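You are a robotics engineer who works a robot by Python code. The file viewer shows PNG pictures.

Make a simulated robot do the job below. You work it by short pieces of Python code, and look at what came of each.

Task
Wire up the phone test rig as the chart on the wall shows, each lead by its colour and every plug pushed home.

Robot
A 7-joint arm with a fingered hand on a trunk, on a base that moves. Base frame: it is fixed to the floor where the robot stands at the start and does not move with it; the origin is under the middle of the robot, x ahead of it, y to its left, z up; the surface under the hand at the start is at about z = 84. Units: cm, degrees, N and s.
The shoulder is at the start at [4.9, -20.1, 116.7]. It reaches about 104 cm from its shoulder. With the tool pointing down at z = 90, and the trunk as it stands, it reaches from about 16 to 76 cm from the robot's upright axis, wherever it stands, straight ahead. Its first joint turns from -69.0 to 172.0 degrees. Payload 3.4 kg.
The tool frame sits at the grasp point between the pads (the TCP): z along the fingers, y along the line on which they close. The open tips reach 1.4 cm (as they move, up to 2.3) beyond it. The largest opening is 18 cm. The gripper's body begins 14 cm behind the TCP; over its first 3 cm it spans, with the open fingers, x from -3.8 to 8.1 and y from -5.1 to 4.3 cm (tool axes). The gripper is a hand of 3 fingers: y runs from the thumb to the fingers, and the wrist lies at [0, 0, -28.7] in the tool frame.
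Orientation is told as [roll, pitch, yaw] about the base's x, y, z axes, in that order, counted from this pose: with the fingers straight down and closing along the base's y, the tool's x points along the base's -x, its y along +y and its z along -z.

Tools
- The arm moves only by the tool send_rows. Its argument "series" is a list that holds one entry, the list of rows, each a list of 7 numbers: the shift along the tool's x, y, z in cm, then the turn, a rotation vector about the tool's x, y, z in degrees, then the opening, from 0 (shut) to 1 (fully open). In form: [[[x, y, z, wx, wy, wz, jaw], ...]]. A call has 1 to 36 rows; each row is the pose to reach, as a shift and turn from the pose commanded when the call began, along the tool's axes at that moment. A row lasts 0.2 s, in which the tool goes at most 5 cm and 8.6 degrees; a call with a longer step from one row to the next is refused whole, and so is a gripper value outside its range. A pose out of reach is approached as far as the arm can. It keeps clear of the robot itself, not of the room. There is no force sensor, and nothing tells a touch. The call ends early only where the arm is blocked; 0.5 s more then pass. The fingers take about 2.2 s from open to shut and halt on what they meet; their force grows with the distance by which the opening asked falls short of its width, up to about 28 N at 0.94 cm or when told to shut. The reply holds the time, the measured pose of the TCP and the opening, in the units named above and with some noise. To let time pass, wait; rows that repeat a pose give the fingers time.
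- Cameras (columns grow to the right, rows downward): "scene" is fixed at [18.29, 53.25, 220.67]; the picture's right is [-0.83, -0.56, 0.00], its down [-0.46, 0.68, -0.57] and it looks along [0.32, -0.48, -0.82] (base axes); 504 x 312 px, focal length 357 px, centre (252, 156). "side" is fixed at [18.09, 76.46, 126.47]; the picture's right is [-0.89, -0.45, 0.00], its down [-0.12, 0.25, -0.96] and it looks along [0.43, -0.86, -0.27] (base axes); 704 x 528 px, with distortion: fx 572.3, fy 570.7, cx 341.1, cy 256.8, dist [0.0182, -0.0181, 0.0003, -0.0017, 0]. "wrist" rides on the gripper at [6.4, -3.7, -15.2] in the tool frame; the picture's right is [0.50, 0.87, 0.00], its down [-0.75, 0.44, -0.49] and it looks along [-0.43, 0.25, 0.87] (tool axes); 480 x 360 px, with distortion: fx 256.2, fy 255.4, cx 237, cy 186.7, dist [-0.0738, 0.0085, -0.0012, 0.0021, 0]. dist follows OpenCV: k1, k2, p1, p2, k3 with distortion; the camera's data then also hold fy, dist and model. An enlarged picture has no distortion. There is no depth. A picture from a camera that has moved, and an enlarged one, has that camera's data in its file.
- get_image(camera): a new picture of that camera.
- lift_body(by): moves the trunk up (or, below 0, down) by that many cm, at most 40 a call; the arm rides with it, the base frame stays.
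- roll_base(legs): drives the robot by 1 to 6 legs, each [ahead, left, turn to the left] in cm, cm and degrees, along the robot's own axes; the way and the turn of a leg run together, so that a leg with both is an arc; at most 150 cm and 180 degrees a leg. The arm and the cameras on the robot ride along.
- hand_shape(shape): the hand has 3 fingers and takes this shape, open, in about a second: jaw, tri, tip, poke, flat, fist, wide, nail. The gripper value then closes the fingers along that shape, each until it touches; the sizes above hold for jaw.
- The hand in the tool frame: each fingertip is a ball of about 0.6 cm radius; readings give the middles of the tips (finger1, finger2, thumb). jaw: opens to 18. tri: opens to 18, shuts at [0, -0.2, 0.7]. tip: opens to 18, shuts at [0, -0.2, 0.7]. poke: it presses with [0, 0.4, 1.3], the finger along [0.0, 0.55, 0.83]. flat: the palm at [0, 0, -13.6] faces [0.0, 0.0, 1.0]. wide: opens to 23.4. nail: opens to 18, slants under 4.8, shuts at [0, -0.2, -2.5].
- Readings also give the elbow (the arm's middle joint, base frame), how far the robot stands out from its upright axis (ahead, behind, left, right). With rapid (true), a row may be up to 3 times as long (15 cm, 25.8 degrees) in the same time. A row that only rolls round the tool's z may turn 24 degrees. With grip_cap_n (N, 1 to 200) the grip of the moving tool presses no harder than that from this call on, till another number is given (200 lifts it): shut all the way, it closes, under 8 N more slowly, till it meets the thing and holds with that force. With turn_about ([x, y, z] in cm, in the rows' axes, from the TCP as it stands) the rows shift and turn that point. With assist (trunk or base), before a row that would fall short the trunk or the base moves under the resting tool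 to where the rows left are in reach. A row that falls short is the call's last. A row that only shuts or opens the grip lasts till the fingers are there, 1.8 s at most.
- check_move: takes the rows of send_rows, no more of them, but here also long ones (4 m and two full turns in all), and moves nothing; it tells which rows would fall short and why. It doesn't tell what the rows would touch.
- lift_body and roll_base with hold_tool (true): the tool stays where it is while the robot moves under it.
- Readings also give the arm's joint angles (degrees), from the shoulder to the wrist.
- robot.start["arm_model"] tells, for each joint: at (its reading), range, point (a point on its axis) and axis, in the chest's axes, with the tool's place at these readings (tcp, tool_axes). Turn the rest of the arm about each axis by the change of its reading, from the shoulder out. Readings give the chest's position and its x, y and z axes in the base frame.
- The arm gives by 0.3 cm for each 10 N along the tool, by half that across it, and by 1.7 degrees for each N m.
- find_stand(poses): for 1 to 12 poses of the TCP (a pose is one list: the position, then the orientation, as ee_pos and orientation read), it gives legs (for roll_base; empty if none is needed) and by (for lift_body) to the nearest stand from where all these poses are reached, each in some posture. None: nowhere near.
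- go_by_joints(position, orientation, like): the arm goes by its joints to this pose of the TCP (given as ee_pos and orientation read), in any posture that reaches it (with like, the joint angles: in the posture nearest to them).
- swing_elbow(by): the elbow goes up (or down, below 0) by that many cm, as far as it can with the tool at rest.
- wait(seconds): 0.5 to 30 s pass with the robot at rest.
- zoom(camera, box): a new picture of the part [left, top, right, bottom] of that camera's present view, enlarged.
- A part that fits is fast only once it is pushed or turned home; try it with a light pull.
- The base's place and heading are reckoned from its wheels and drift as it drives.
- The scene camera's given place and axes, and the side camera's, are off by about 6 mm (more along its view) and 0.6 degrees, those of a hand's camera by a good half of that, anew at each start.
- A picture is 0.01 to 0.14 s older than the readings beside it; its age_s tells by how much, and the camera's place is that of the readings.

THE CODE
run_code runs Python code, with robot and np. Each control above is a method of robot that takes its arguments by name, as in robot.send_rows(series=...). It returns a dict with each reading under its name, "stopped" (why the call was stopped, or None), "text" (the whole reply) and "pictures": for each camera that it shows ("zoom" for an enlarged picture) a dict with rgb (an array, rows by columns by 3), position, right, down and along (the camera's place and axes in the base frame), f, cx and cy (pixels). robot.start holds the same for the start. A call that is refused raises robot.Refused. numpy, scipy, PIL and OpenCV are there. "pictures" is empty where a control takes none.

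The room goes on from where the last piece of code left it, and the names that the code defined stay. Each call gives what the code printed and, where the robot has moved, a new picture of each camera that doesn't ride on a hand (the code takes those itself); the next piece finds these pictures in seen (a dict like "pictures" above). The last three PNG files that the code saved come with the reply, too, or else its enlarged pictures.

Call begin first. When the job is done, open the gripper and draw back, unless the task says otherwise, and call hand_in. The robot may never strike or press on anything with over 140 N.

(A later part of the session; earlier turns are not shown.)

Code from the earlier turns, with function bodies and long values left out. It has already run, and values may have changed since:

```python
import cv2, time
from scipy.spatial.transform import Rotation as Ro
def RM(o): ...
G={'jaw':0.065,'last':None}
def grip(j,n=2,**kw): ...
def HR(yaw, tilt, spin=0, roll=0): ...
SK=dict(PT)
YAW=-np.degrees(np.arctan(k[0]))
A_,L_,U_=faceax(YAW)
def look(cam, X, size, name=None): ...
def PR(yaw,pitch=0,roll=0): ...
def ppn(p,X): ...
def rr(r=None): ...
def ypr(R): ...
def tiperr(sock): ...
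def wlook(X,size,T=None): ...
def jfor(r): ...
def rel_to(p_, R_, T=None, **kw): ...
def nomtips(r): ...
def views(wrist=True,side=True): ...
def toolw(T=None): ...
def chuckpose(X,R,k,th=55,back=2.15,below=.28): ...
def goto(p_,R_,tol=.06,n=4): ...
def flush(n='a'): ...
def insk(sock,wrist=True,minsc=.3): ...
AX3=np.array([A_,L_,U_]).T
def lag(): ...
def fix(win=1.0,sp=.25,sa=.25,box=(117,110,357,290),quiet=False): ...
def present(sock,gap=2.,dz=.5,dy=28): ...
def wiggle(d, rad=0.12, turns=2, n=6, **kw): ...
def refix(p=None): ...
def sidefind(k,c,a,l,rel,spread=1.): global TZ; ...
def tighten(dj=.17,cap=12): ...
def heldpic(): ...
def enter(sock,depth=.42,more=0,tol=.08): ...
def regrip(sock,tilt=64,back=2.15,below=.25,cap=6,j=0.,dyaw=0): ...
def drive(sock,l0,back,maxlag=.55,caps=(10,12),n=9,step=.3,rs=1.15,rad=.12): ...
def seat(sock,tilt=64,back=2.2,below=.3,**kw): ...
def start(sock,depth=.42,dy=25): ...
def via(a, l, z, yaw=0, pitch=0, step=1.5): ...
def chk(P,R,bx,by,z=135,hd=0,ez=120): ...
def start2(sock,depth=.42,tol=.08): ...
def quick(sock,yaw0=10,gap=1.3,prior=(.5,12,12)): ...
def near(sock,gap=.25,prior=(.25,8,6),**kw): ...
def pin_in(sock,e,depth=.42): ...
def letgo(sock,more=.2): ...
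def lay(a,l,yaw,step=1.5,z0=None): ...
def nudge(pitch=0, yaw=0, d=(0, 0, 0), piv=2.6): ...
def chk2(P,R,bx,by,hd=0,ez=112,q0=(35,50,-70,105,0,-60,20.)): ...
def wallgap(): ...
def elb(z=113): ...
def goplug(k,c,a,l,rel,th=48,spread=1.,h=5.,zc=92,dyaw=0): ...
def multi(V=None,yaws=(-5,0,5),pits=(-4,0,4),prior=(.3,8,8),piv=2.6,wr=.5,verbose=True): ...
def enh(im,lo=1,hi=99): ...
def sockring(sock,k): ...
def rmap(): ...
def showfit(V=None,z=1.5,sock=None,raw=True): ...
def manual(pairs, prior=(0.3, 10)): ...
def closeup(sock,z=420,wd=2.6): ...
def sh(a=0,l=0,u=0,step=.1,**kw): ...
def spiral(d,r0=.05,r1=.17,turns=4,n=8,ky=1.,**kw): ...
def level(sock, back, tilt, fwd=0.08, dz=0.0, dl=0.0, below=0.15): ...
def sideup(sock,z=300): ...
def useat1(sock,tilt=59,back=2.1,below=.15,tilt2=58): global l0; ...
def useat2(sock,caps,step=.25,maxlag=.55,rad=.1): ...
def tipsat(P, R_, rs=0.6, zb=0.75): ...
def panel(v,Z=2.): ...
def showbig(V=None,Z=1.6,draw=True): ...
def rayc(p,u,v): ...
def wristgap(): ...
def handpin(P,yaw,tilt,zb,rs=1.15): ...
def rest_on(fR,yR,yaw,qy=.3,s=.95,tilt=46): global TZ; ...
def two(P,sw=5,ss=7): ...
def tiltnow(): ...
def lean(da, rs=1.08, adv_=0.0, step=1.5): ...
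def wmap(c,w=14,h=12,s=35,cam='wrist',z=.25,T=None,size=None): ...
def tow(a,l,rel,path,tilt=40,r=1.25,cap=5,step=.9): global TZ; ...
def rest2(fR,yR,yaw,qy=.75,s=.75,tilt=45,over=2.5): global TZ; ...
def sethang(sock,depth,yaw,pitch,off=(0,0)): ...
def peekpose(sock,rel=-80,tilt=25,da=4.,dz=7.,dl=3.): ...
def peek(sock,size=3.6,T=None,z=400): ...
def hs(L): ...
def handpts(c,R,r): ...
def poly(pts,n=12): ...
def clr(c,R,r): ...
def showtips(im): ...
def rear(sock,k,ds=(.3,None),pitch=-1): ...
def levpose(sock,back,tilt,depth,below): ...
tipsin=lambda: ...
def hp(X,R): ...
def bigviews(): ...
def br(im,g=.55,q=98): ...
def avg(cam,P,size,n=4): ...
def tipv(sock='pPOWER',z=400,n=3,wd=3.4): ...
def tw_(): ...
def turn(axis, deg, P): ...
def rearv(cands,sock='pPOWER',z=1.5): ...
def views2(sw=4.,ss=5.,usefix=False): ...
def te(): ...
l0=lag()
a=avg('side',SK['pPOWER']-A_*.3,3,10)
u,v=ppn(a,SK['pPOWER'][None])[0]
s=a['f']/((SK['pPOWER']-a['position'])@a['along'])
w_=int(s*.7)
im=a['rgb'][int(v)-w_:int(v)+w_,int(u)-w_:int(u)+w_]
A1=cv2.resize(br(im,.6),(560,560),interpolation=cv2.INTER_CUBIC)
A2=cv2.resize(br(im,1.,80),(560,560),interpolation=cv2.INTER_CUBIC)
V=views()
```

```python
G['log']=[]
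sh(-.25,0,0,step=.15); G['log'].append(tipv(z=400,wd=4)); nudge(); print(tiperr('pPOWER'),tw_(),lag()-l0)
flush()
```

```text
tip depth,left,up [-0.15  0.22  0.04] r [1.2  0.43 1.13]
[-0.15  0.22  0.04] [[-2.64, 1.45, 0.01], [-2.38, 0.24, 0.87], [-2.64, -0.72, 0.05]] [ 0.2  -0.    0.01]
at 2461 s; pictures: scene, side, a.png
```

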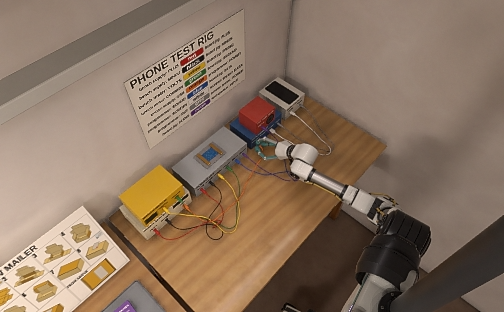

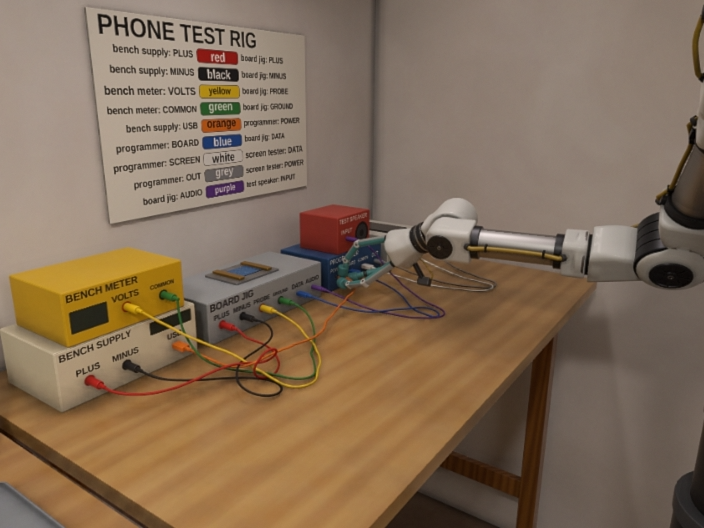

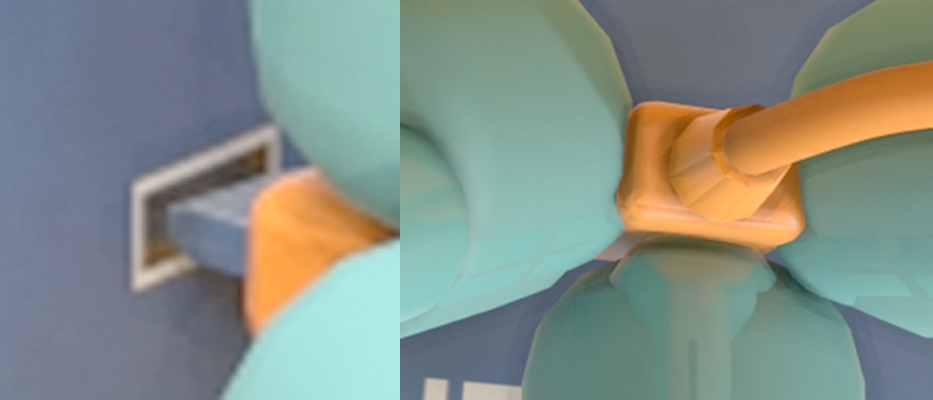

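```python
G['log']=[]; l1=l0.copy()
sh(.25,.04,0,step=.1); wiggle(.2,rad=.05,turns=1); G['log'].append(tipv(z=400,wd=4)); nudge(); print(tiperr('pPOWER'),tw_(),lag()-l0)
flush()
```

```text
tip depth,left,up [0.02 0.22 0.05] r [1.2  0.36 1.13]
[0.02 0.22 0.05] [[-2.47, 1.45, 0.02], [-2.26, 0.26, 0.83], [-2.47, -0.72, 0.06]] [-0.08 -0.04  0.01]
at 2463 s; pictures: scene, side, a.png
```

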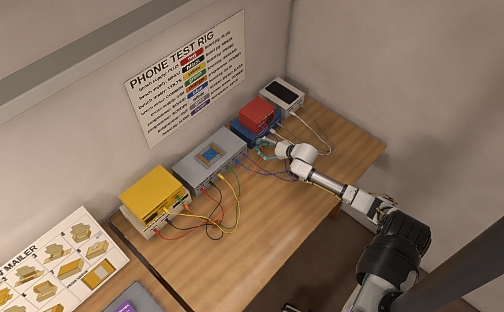

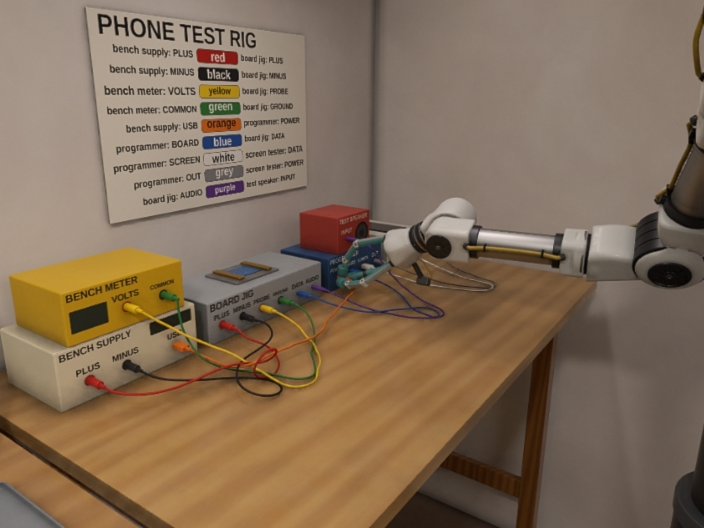

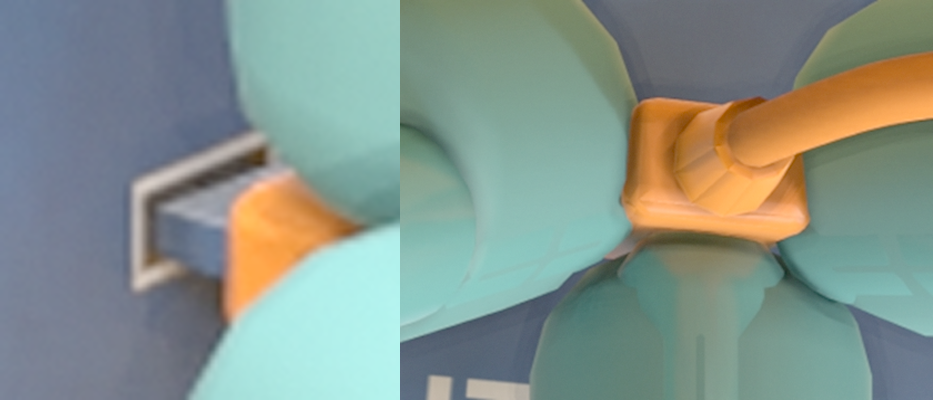

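```python
G['log']=[]
sh(.1,-.1,0.02); wiggle(.18,rad=.07,turns=1,grip_cap_n=8); G['log'].append(tipv(z=400,wd=4)); nudge(); print(tiperr('pPOWER'),tw_(),lag()-l0)
flush()
```

```text
tip depth,left,up [0.18 0.22 0.07] r [1.2  0.29 0.98]
[0.18 0.22 0.07] [[-2.36, 1.46, 0.14], [-2.15, 0.43, 0.79], [-2.35, -0.57, 0.14]] [-0.2   0.05  0.02]
at 2465 s; pictures: scene, side, a.png
```

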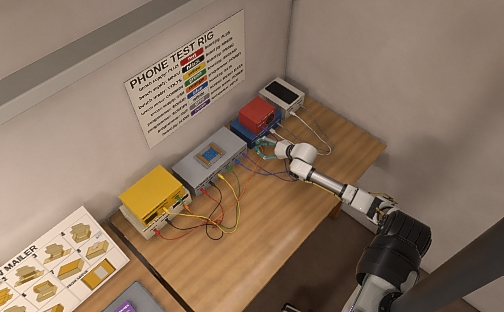

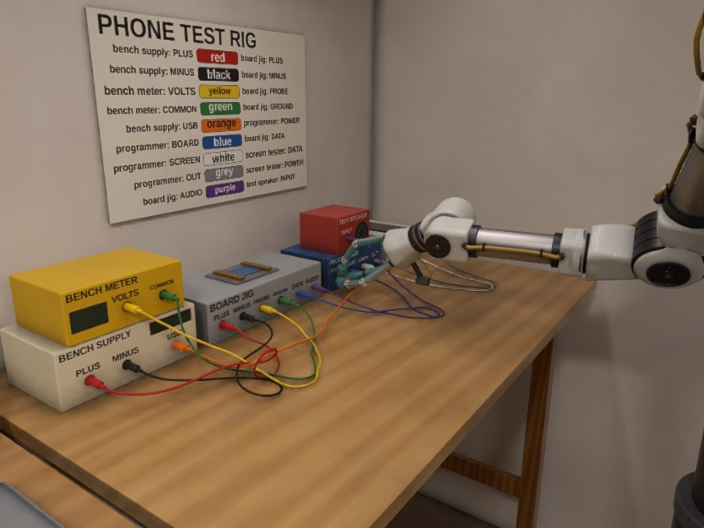

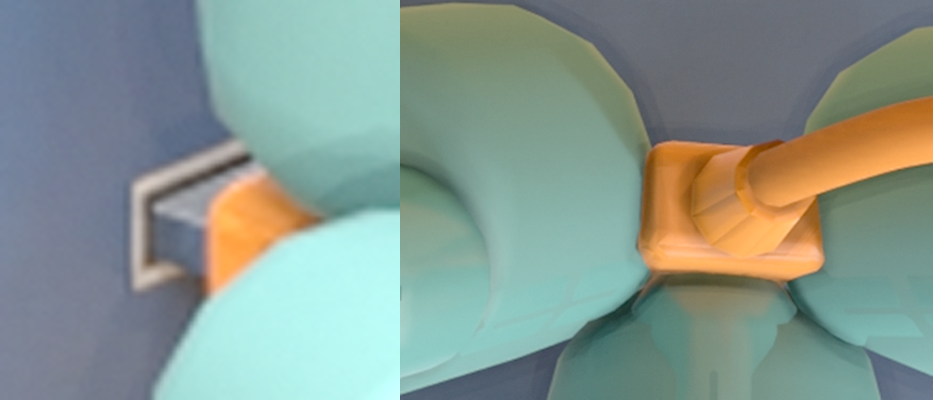

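```python
G['log']=[]
sh(.02,-.28,0.); G['log'].append(tipv(z=330,wd=4)); print(rr(),tw_(),lag()-l0)
wiggle(.12,rad=.07,turns=1); G['log'].append(tipv(z=330,wd=4)); print(rr(),tw_(),lag()-l0)
flush()
```

```text
[1.15 0.37 0.98] [[-2.3, 1.21, 0.08], [-2.02, 0.41, 0.75], [-2.27, -0.75, 0.13]] [-0.14  0.15  0.02]
[1.15 0.37 0.98] [[-2.27, 1.17, 0.11], [-1.99, 0.37, 0.77], [-2.24, -0.79, 0.15]] [-0.23  0.11  0.05]
at 2468 s; pictures: scene, side, a.png
```

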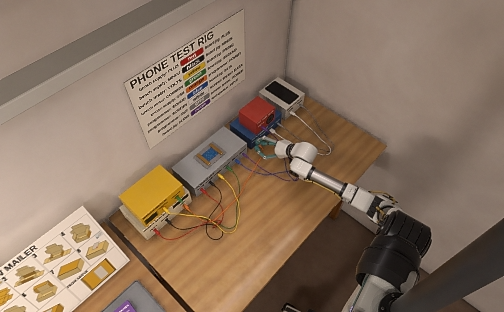

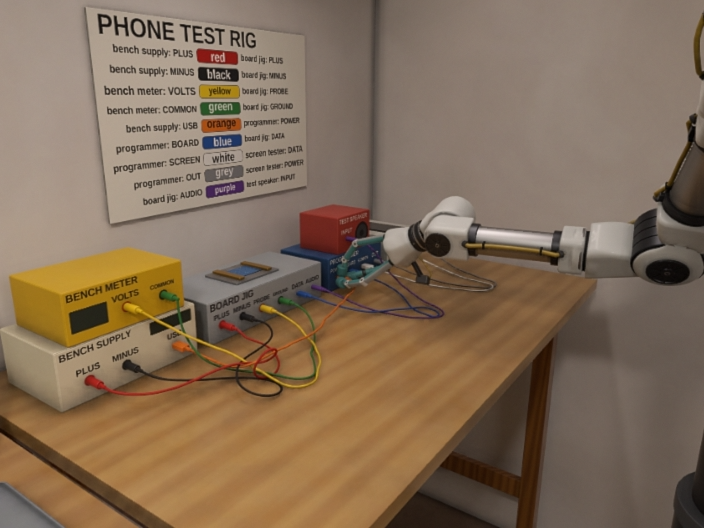

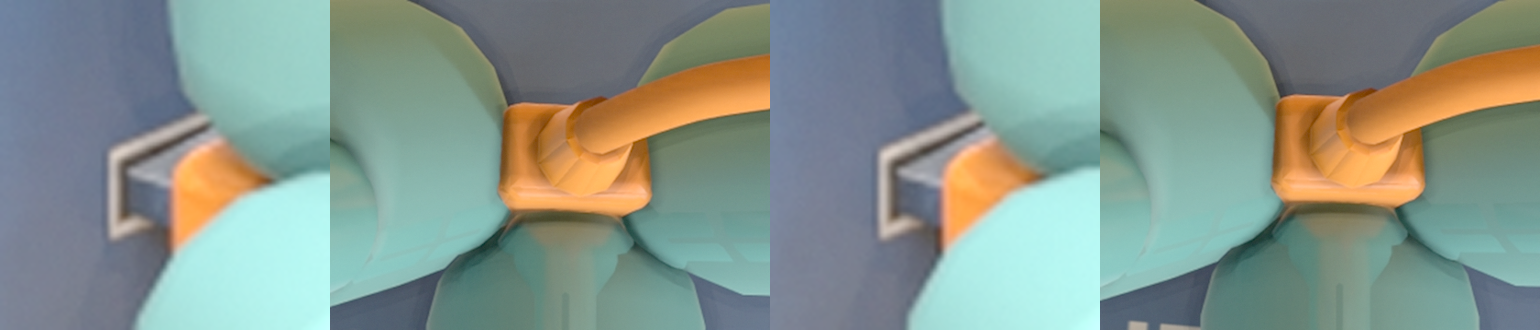

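```python
G['log']=[]
grip(jfor(1.8),3,grip_cap_n=200); G['log'].append(tipv(z=330,wd=5)); print(rr(),tw_())
insk('pPOWER'); tipsin()
flush()
```

```text
[1.94 1.86 1.9 ] [[-2.28, 1.59, -0.52], [-0.63, 0.17, 1.96], [-2.04, -1.75, -0.18]]
pPOWER gap 0.56 (depth 0.10) yaw -5.3 pitch 6.2 roll -3.4 off [0.03 0.01] [0.92, 0.51] [0.05, 0.86]
[[-1.9, 1.35, -0.19], [0.13, -0.04, 2.01], [-1.32, -1.96, -0.1]]
at 2469 s; pictures: scene, side, a.png
```

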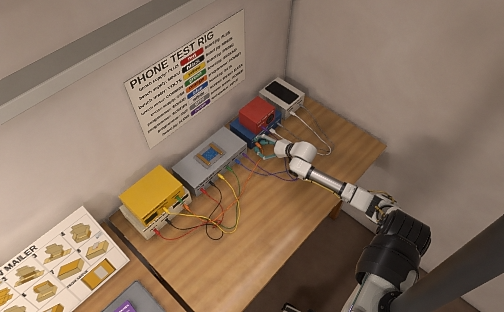

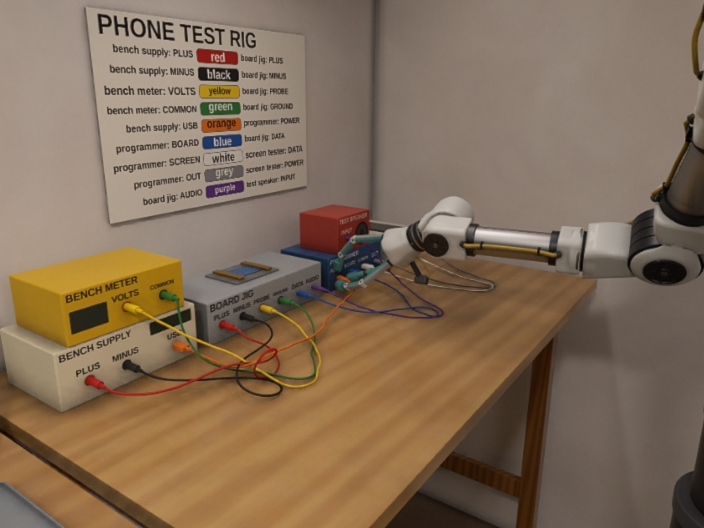

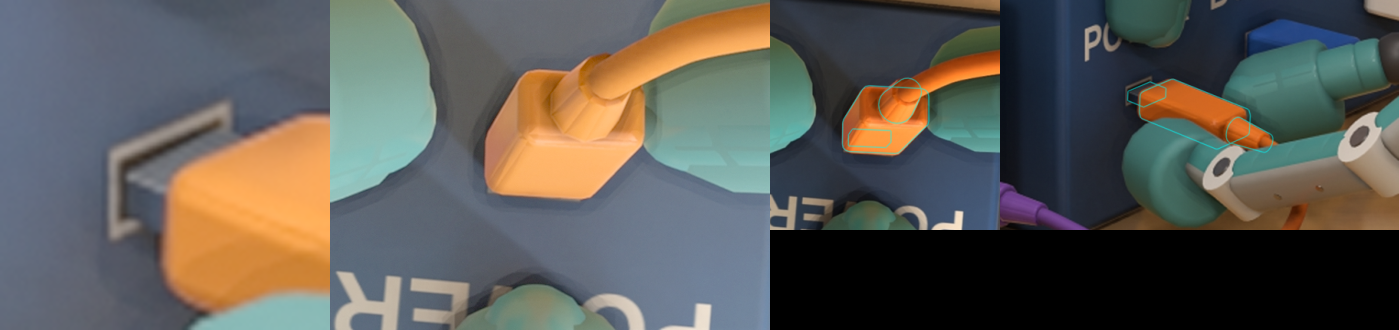

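```python
G['log']=[]
X,R=G['plug']; X=X+R[:,0]*.05; G['plug']=(X,R)
y_,pit,_=ypr(R); p_,R_=chuckpose(X,R,'C',th=57-pit,back=2.15,below=.4)
Rn=HR(YAW-2,57,-30); p_=p_+.7*R_[:,2]-.7*Rn[:,2]
print((p_-toolw(G['Tn'])[0])@AX3, clr(p_,Rn,1.85))
sh(-.3,.12,0)
G['Tn']=fix(quiet=True)[0]
e=goto(p_,Rn,tol=.08); print(e)
insk('pPOWER'); tipsin(); G['log'].append(tipv(z=330,wd=5)); flush()
```

```text
[-0.59  0.26 -0.49] {'aud': 3.5, 'purL': 3.1, 'blC': 8.0, 'blL': 2.7, 'blA': 1.3, 'blR': 0.9, 'purR': -0.6, 'panel': -0.1}
(array([ 0.04, -0.02, -0.06]), 2)
pPOWER gap 0.53 (depth 0.13) yaw -11.5 pitch 5.4 roll -0.5 off [0.05 0.01] [1.08, 0.69] [0.57, 0.99]
[[-2.46, 1.31, -0.58], [-0.5, -0.16, 1.49], [-1.9, -1.89, -0.72]]
at 2472 s; pictures: scene, side, a.png
```

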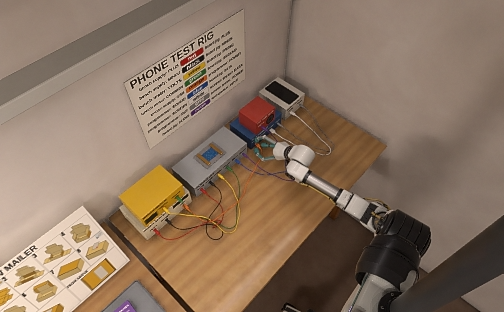

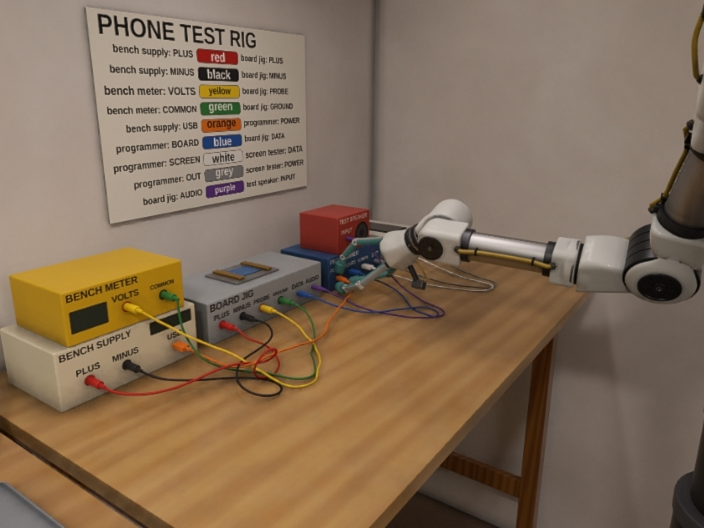

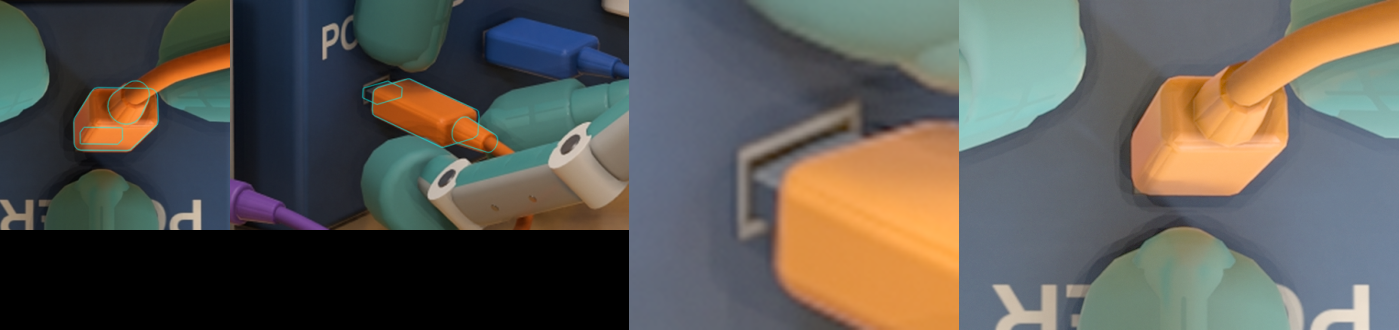

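```python
G['log']=[]
grip(0.,3,grip_cap_n=6); print(rr()); G['log'].append(tipv(z=330,wd=4.5)); print(tw_())
insk('pPOWER'); tipsin(); flush()
```

```text
[1.56 0.93 1.06]
[[-2.43, 1.6, -0.77], [-1.65, 0.27, 0.71], [-2.41, -0.73, -0.45]]
pPOWER gap 0.53 (depth 0.13) yaw -10.1 pitch 5.0 roll -0.3 off [0.01 0.  ] [0.54, 0.21] [0.89, 0.82]
[[-2.2, 1.13, -0.53], [-1.07, -0.04, 0.85], [-1.75, -1.16, -0.26]]
at 2474 s; pictures: scene, side, a.png
```

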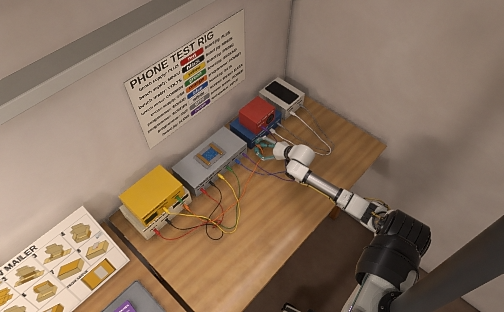

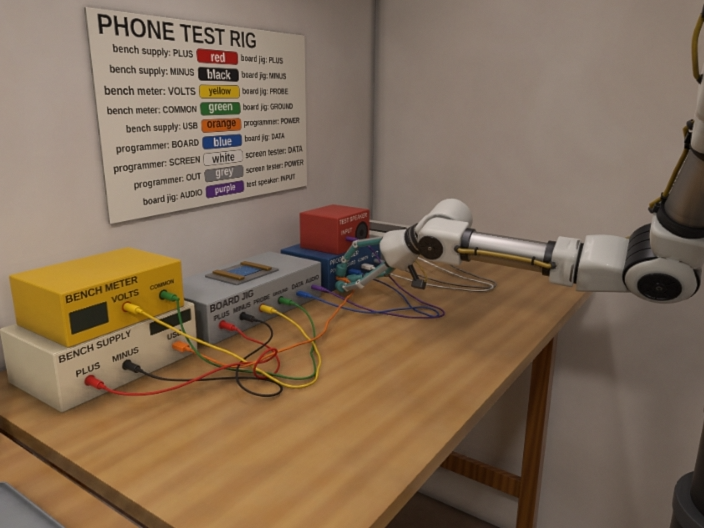

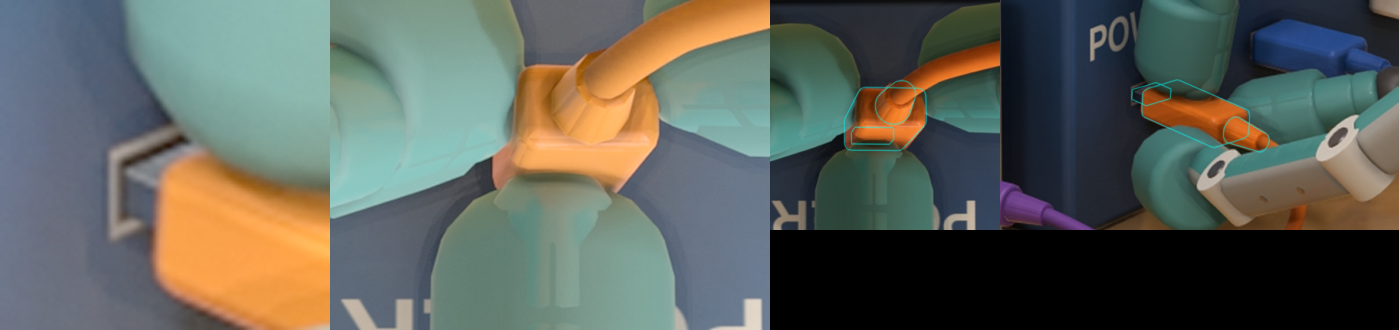

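```python
G['log']=[]
def swing(dyaw,dpitch,fwd=0.,droll=0.,sock='pPOWER',P=None):
    cc,RR=toolw(G['Tn']); P=SK[sock]+A_*.05 if P is None else P
    D=(Ro.from_rotvec(U_*dyaw,degrees=True)*Ro.from_rotvec(-L_*dpitch,degrees=True)*Ro.from_rotvec(A_*droll,degrees=True)).as_matrix()
    tgt=(P+D@(cc-P)+A_*fwd,D@RR); print('new tilt %.1f'%np.degrees(np.arccos(-tgt[1][2,2])),'shift',(tgt[0]-cc)@AX3,clr(*tgt,1.2))
    assert np.linalg.norm(tgt[0]-cc)<1.2 and Ro.from_matrix(D).magnitude()<.25
    rel_to(*tgt,step=.1,astep=1.2)
swing(8.5,-4,fwd=.08)
G['log'].append(tipv(z=330,wd=4.5)); print(rr(),tw_(),lag(),tiltnow())
insk('pPOWER'); tipsin(); flush()
```

```text
new tilt 53.1 shift [ 0.1  -0.41  0.19] {'aud': 4.7, 'purL': 4.7, 'blC': 9.4, 'blL': 5.0, 'blA': 0.5, 'blR': 0.7, 'purR': -0.2, 'panel': 0.0}
[1.59 0.93 0.89] [[-2.62, 1.29, -0.53], [-1.61, 0.0, 0.78], [-2.27, -0.94, -0.31]] [-0.08 -0.05  0.16] 52.482363484717304
pPOWER gap 0.55 (depth 0.11) yaw -1.2 pitch 2.7 roll -1.5 off [ 0.02 -0.  ] [0.42, 0.22] [0.79, 0.7]
[[-2.12, 1.22, -0.37], [-1.03, -0.08, 0.85], [-1.72, -1.0, -0.23]]
at 2476 s; pictures: scene, side, a.png
```

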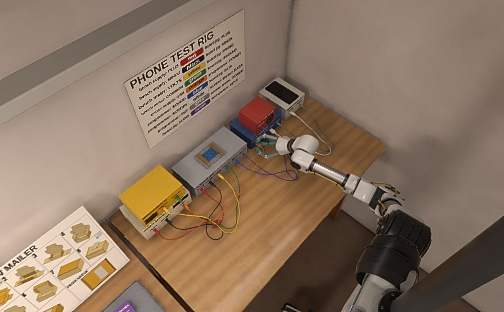

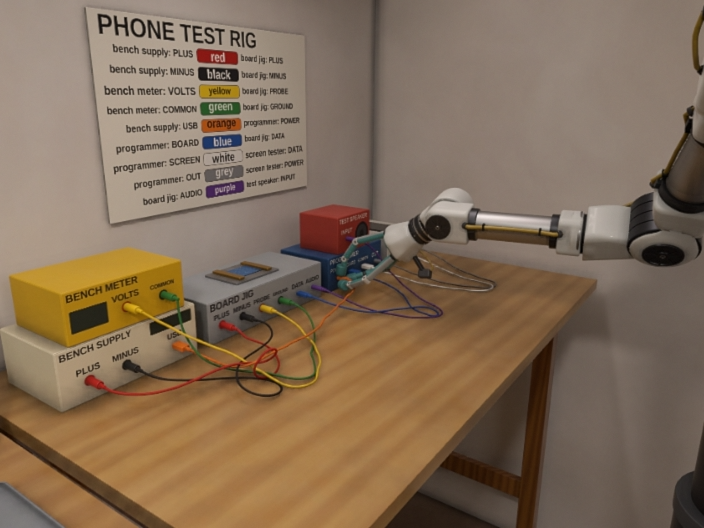

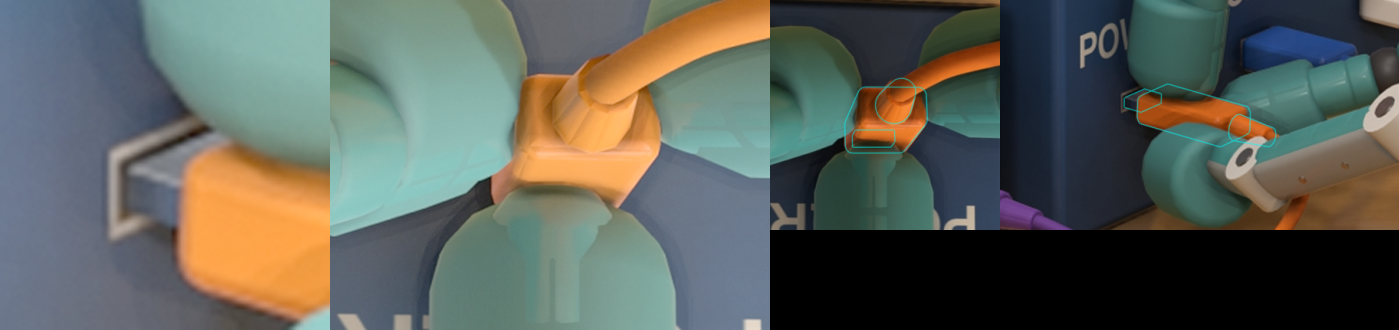

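```python
G['log']=[]; l0=np.array([-.08,-.02,.14])
sh(0,0,.06)
for cap in (10,12):
    wiggle(.22,rad=.08,turns=1,grip_cap_n=cap); G['log'].append(tipv(z=330,wd=4.5)); print(cap,rr(),tw_(),lag()-l0)
flush()
```

```text
10 [1.47 0.72 0.78] [[-2.46, 1.23, -0.26], [-1.64, -0.06, 0.87], [-2.21, -0.78, -0.03]] [-0.07  0.02  0.18]
12 [1.45 0.65 0.78] [[-2.28, 1.19, -0.17], [-1.58, 0.02, 0.86], [-2.09, -0.82, 0.01]] [-0.17 -0.03  0.22]
at 2480 s; pictures: scene, side, a.png
```

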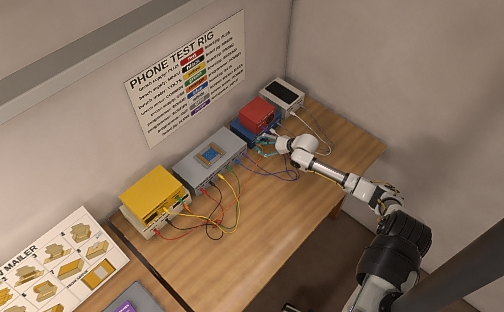

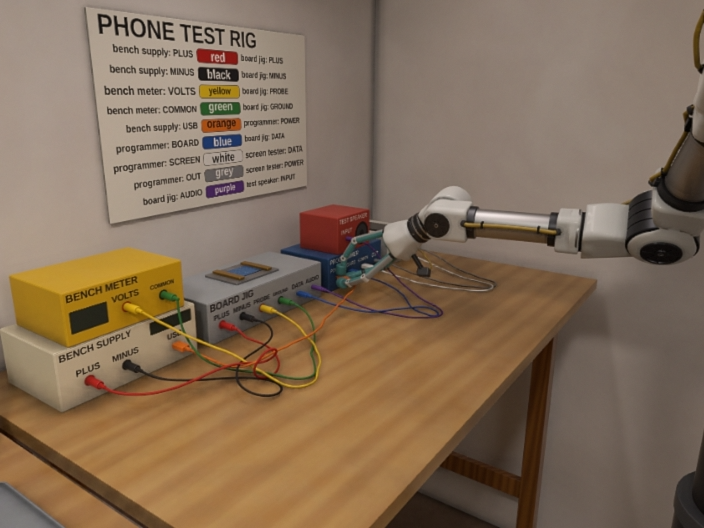

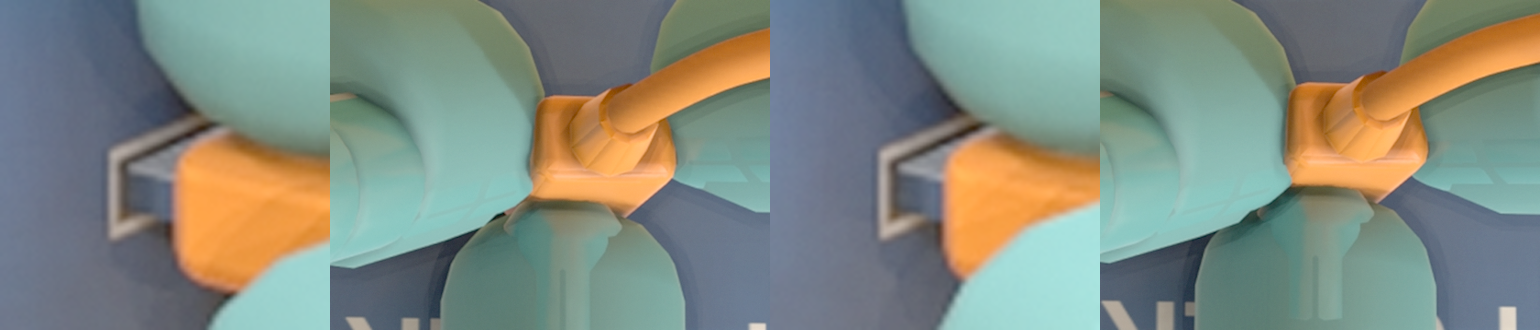

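```python
G['log']=[]
insk('pPOWER'); tipsin()
c=look('side',SK['pPOWER']-A_*5-L_*2+U_*2,22); G['log'].append(br(c['rgb'],.8))
c=wlook(SK['pPOWER']-L_*2-A_*2,13,G['Tn']); G['log'].append(cv2.resize(br(c['rgb'],.8),(704,528)))
print(clr(*toolw(G['Tn']),1.0),G['last']['elbow'],np.array(G['last']['ee_pos'])-G['p'])
G['log']=G['log'][1:]+G['log'][:1]; flush()
```

```text
pPOWER gap 0.53 (depth 0.13) yaw -3.8 pitch -0.7 roll -4.1 off [-0.02  0.  ] [0.32, 0.09] [0.73, 0.35]
[[-1.82, 1.07, -0.13], [-1.06, -0.13, 0.83], [-1.5, -0.94, -0.08]]
{'aud': 4.8, 'purL': 4.9, 'blC': 9.5, 'blL': 5.2, 'blA': 0.5, 'blR': 0.9, 'purR': -0.3, 'panel': -0.1} [13.11, -23.38, 106.69] [-0.14 -0.08  0.18]
at 2480 s; pictures: a.png
```

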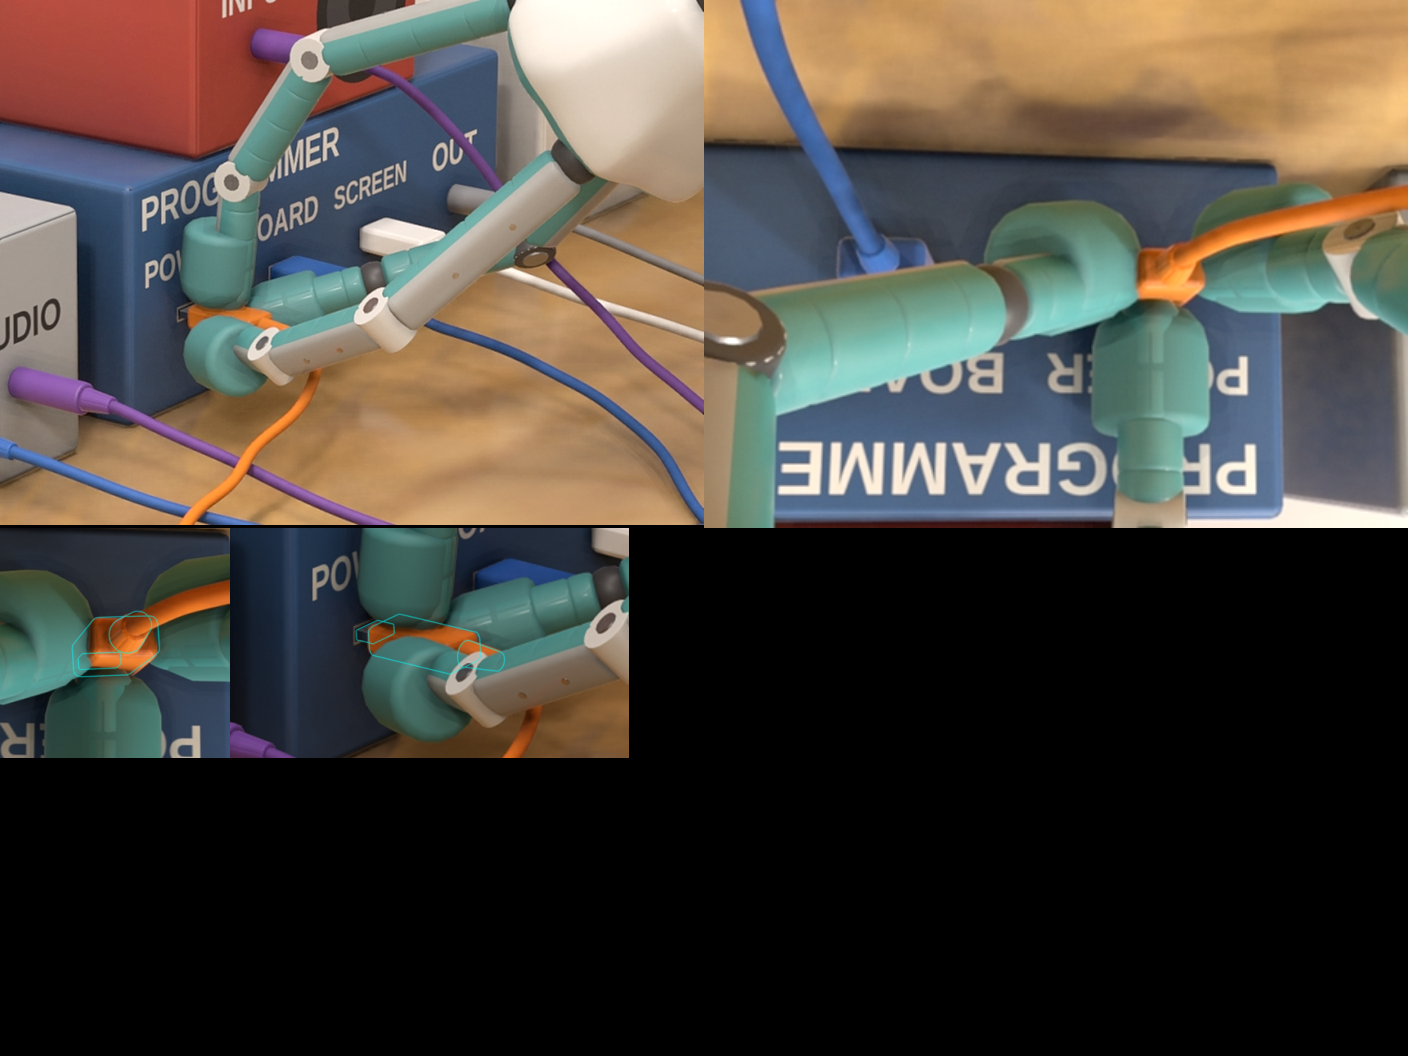

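```python
G['log']=[]
swing(1.5,0,droll=2.); sh(0,.05,-.12)
G['log'].append(tipv(z=330,wd=4.5)); print(rr(),tw_(),lag()-l0)
sh(.35,0,0,step=.12,grip_cap_n=15); G['log'].append(tipv(z=330,wd=4.5)); print(rr(),tw_(),lag()-l0)
flush()
```

```text
new tilt 53.6 shift [ 0.01 -0.09 -0.01] {'aud': 4.9, 'purL': 4.9, 'blC': 9.6, 'blL': 5.4, 'blA': 0.2, 'blR': 0.5, 'purR': 0.1, 'panel': -0.2}
[1.45 0.64 0.78] [[-2.27, 1.13, -0.15], [-1.6, -0.01, 0.86], [-2.03, -0.88, -0.03]] [-0.13 -0.08  0.33]
[1.45 0.49 0.78] [[-2.15, 1.14, -0.13], [-1.63, -0.09, 0.84], [-1.9, -0.87, -0.0]] [-0.35 -0.07  0.35]
at 2482 s; pictures: scene, side, a.png
```

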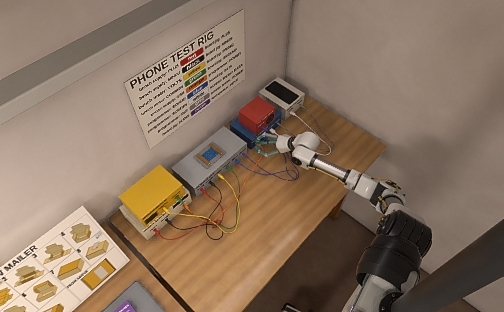

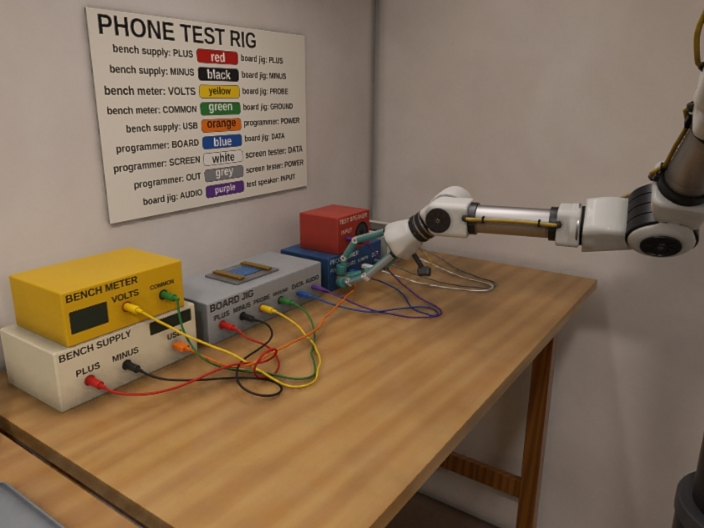

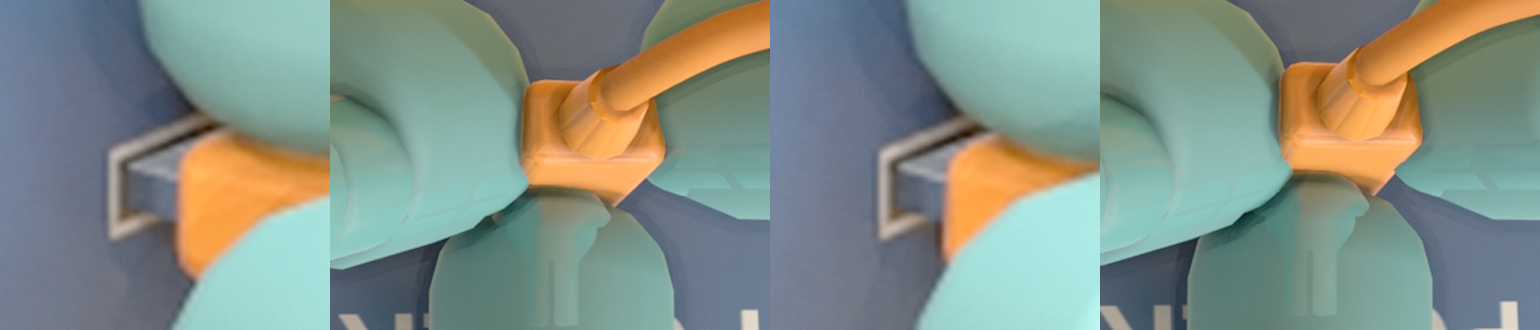

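```python
G['log']=[]
print(np.array(G['last']['ee_pos'])-G['p'],Ro.from_matrix(RM(G['last']['orientation'])@G['R'].T).as_rotvec(degrees=True)@AX3,G['last']['joint angles'])
c=look('scene',SK['pPOWER']-A_*5-L_*3+U_*2,20); G['log'].append(cv2.resize(br(c['rgb'],.8),None,fx=1.5,fy=1.5,interpolation=cv2.INTER_CUBIC))
c=wlook(SK['pBOARD']-A_*2,8,G['Tn']); G['log'].append(cv2.resize(br(c['rgb'],.8),(624,468)))
sh(-.25,0,0,step=.12,grip_cap_n=10); G['Tn']=fix(quiet=True)[0]; print(rr(),tw_(),lag()-l0)
print(np.array(G['last']['ee_pos'])-G['p'])
flush()
```

```text
[-0.42 -0.1   0.31] [-0.42 -0.81  0.03] [6.6, 45.1, -7.0, 86.3, 42.2, -35.4, -54.5]
[1.45 0.49 0.78] [[-2.13, 1.15, -0.18], [-1.61, -0.08, 0.79], [-1.88, -0.86, -0.05]] [-0.08 -0.06  0.3 ]
[-0.18 -0.11  0.26]
at 2484 s; pictures: scene, side, a.png
```

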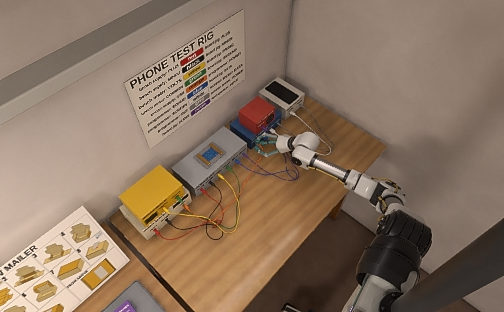

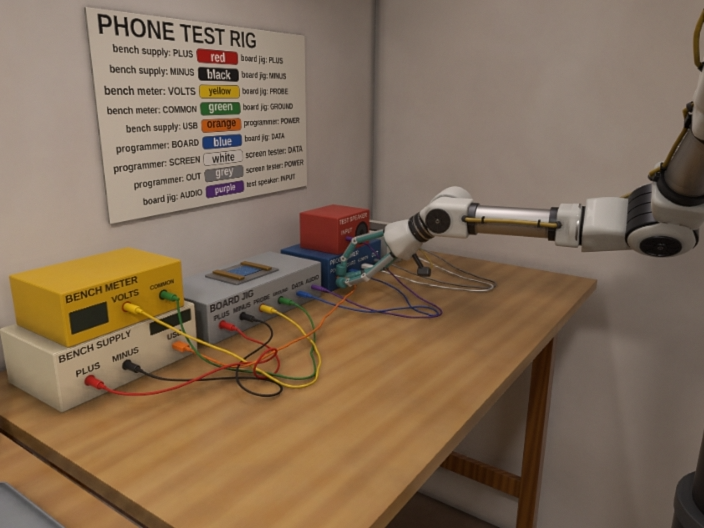

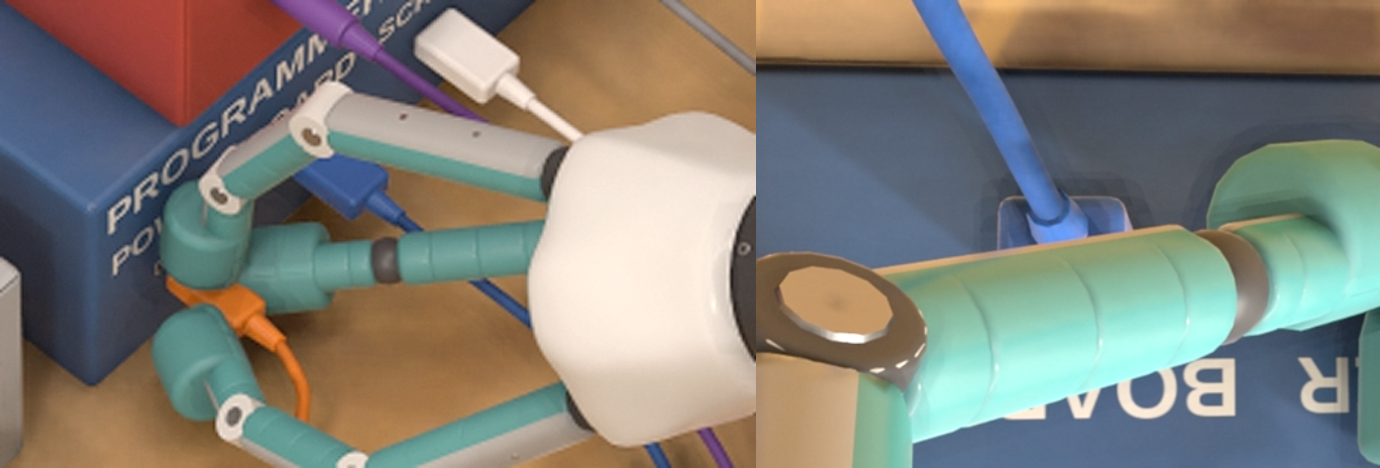

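```python
G['log']=[]
sh(0,-.03,.2,step=.1)
grip(jfor(1.75),3,grip_cap_n=200); G['log'].append(tipv(z=330,wd=5)); print(rr(),tw_())
insk('pPOWER'); tipsin()
flush()
```

```text
[1.81 1.74 1.92] [[-2.29, 1.39, -0.69], [-0.61, -0.1, 1.5], [-1.9, -1.83, -0.73]]
pPOWER gap 0.48 (depth 0.18) yaw -1.5 pitch 10.8 roll 1.5 off [ 0.03 -0.02] [0.95, 0.51] [1.04, 0.56]
[[-1.95, 1.29, -0.25], [0.14, -0.12, 1.61], [-1.49, -1.93, -0.29]]
at 2486 s; pictures: scene, side, a.png
```

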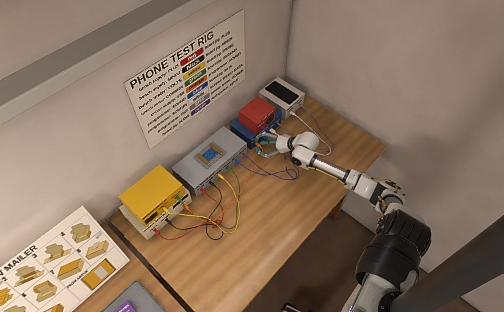

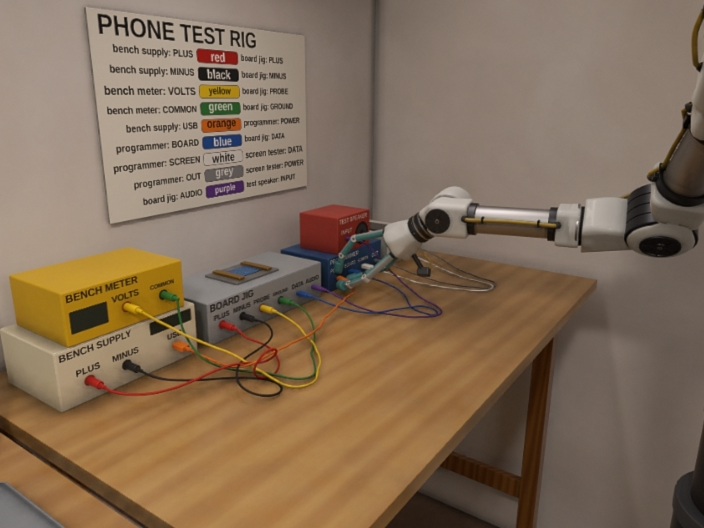

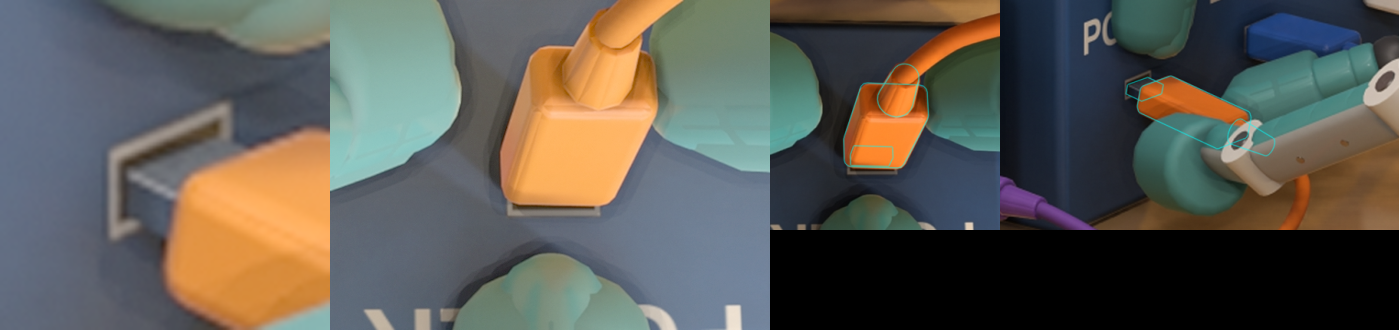

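```python
G['log']=[]
def cuptgt(yaw,pitch,depth,back=3.3,below=.3,tilt=60,head=-2,rs=1.0):
    Rp=PR(YAW+yaw,pitch); X=SK['pPOWER']+Rp[:,0]*(depth-.66); P=X-Rp[:,0]*back-Rp[:,2]*below+L_*.05
    Rh=HR(YAW+head,tilt,-30); t=nomtips(rs); return P-Rh@((t[0]+t[2])/2),Rh
cc,RR=toolw(G['Tn']); p1,Rh1=cuptgt(-4,10.5,.18); print((p1-cc)@AX3,clr(p1,Rh1,1.75),'cam',p1+Rh1@np.array([6.4,-3.7,-15.2]))
pm=(cc+p1)/2; Rm_=Ro.from_matrix(np.array([RR,Rh1])).mean().as_matrix()
rel_to(pm,Rm_,step=.2,astep=1.5); G['log'].append(tipv(z=300,wd=6)); print(rr(),tw_())
rel_to(p1,Rh1,step=.2,astep=1.5); G['log'].append(tipv(z=300,wd=6)); print(rr(),tw_())
insk('pPOWER'); tipsin()
flush()
```

```text
[-1.79  0.53 -0.71] {'aud': 4.1, 'purL': 3.0, 'blC': 8.4, 'blL': 1.2, 'blA': 1.9, 'blR': 0.8, 'purR': -0.8, 'panel': 1.3} cam [ 53.5  -27.93  88.11]
[1.8  1.84 1.79] [[-2.92, 1.61, -1.04], [-1.32, 0.12, 1.29], [-2.79, -1.47, -1.0]]
[1.74 1.84 1.79] [[-3.81, 1.77, -1.28], [-2.51, 0.18, 1.04], [-3.97, -1.29, -1.32]]
pPOWER gap 0.48 (depth 0.18) yaw -15.6 pitch 9.3 roll 3.1 off [ 0.07 -0.  ] [1.17, 0.97] [0.47, 0.98]
[[-3.8, 0.58, -0.62], [-1.77, -0.49, 1.46], [-3.15, -2.42, -0.61]]
at 2490 s; pictures: scene, side, a.png
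```

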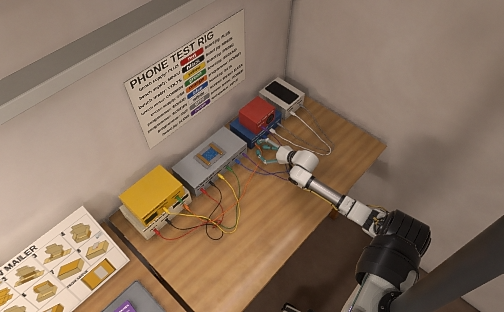

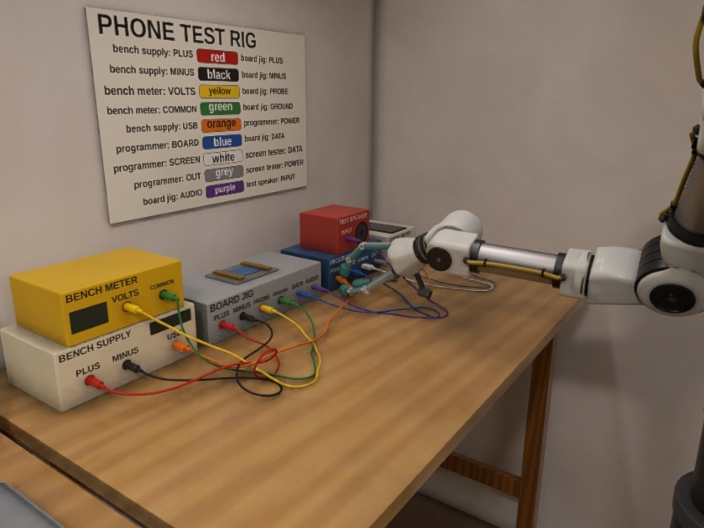

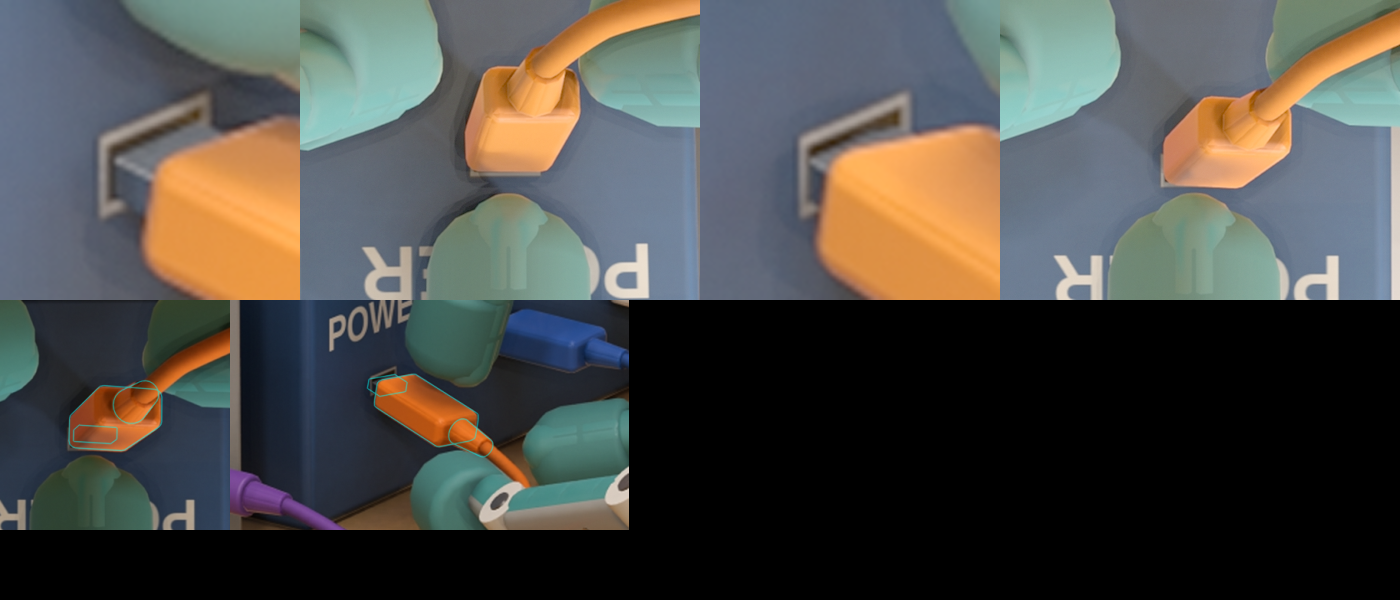

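```python
G['log']=[]
sh(.05,.1,.12)
grip(jfor(1.42),3,grip_cap_n=200); G['log'].append(tipv(z=300,wd=5)); print(rr(),tw_())
insk('pPOWER'); tipsin()
flush()
```

```text
[1.6  1.46 1.49] [[-3.62, 1.84, -1.04], [-2.69, 0.39, 0.92], [-3.81, -0.83, -1.08]]
pPOWER gap 0.50 (depth 0.16) yaw -14.3 pitch 6.6 roll 3.8 off [ 0.06 -0.01] [0.95, 0.73] [0.46, 0.9]
[[-3.54, 0.79, -0.62], [-2.06, -0.27, 1.26], [-3.07, -1.85, -0.54]]
at 2492 s; pictures: scene, side, a.png
```

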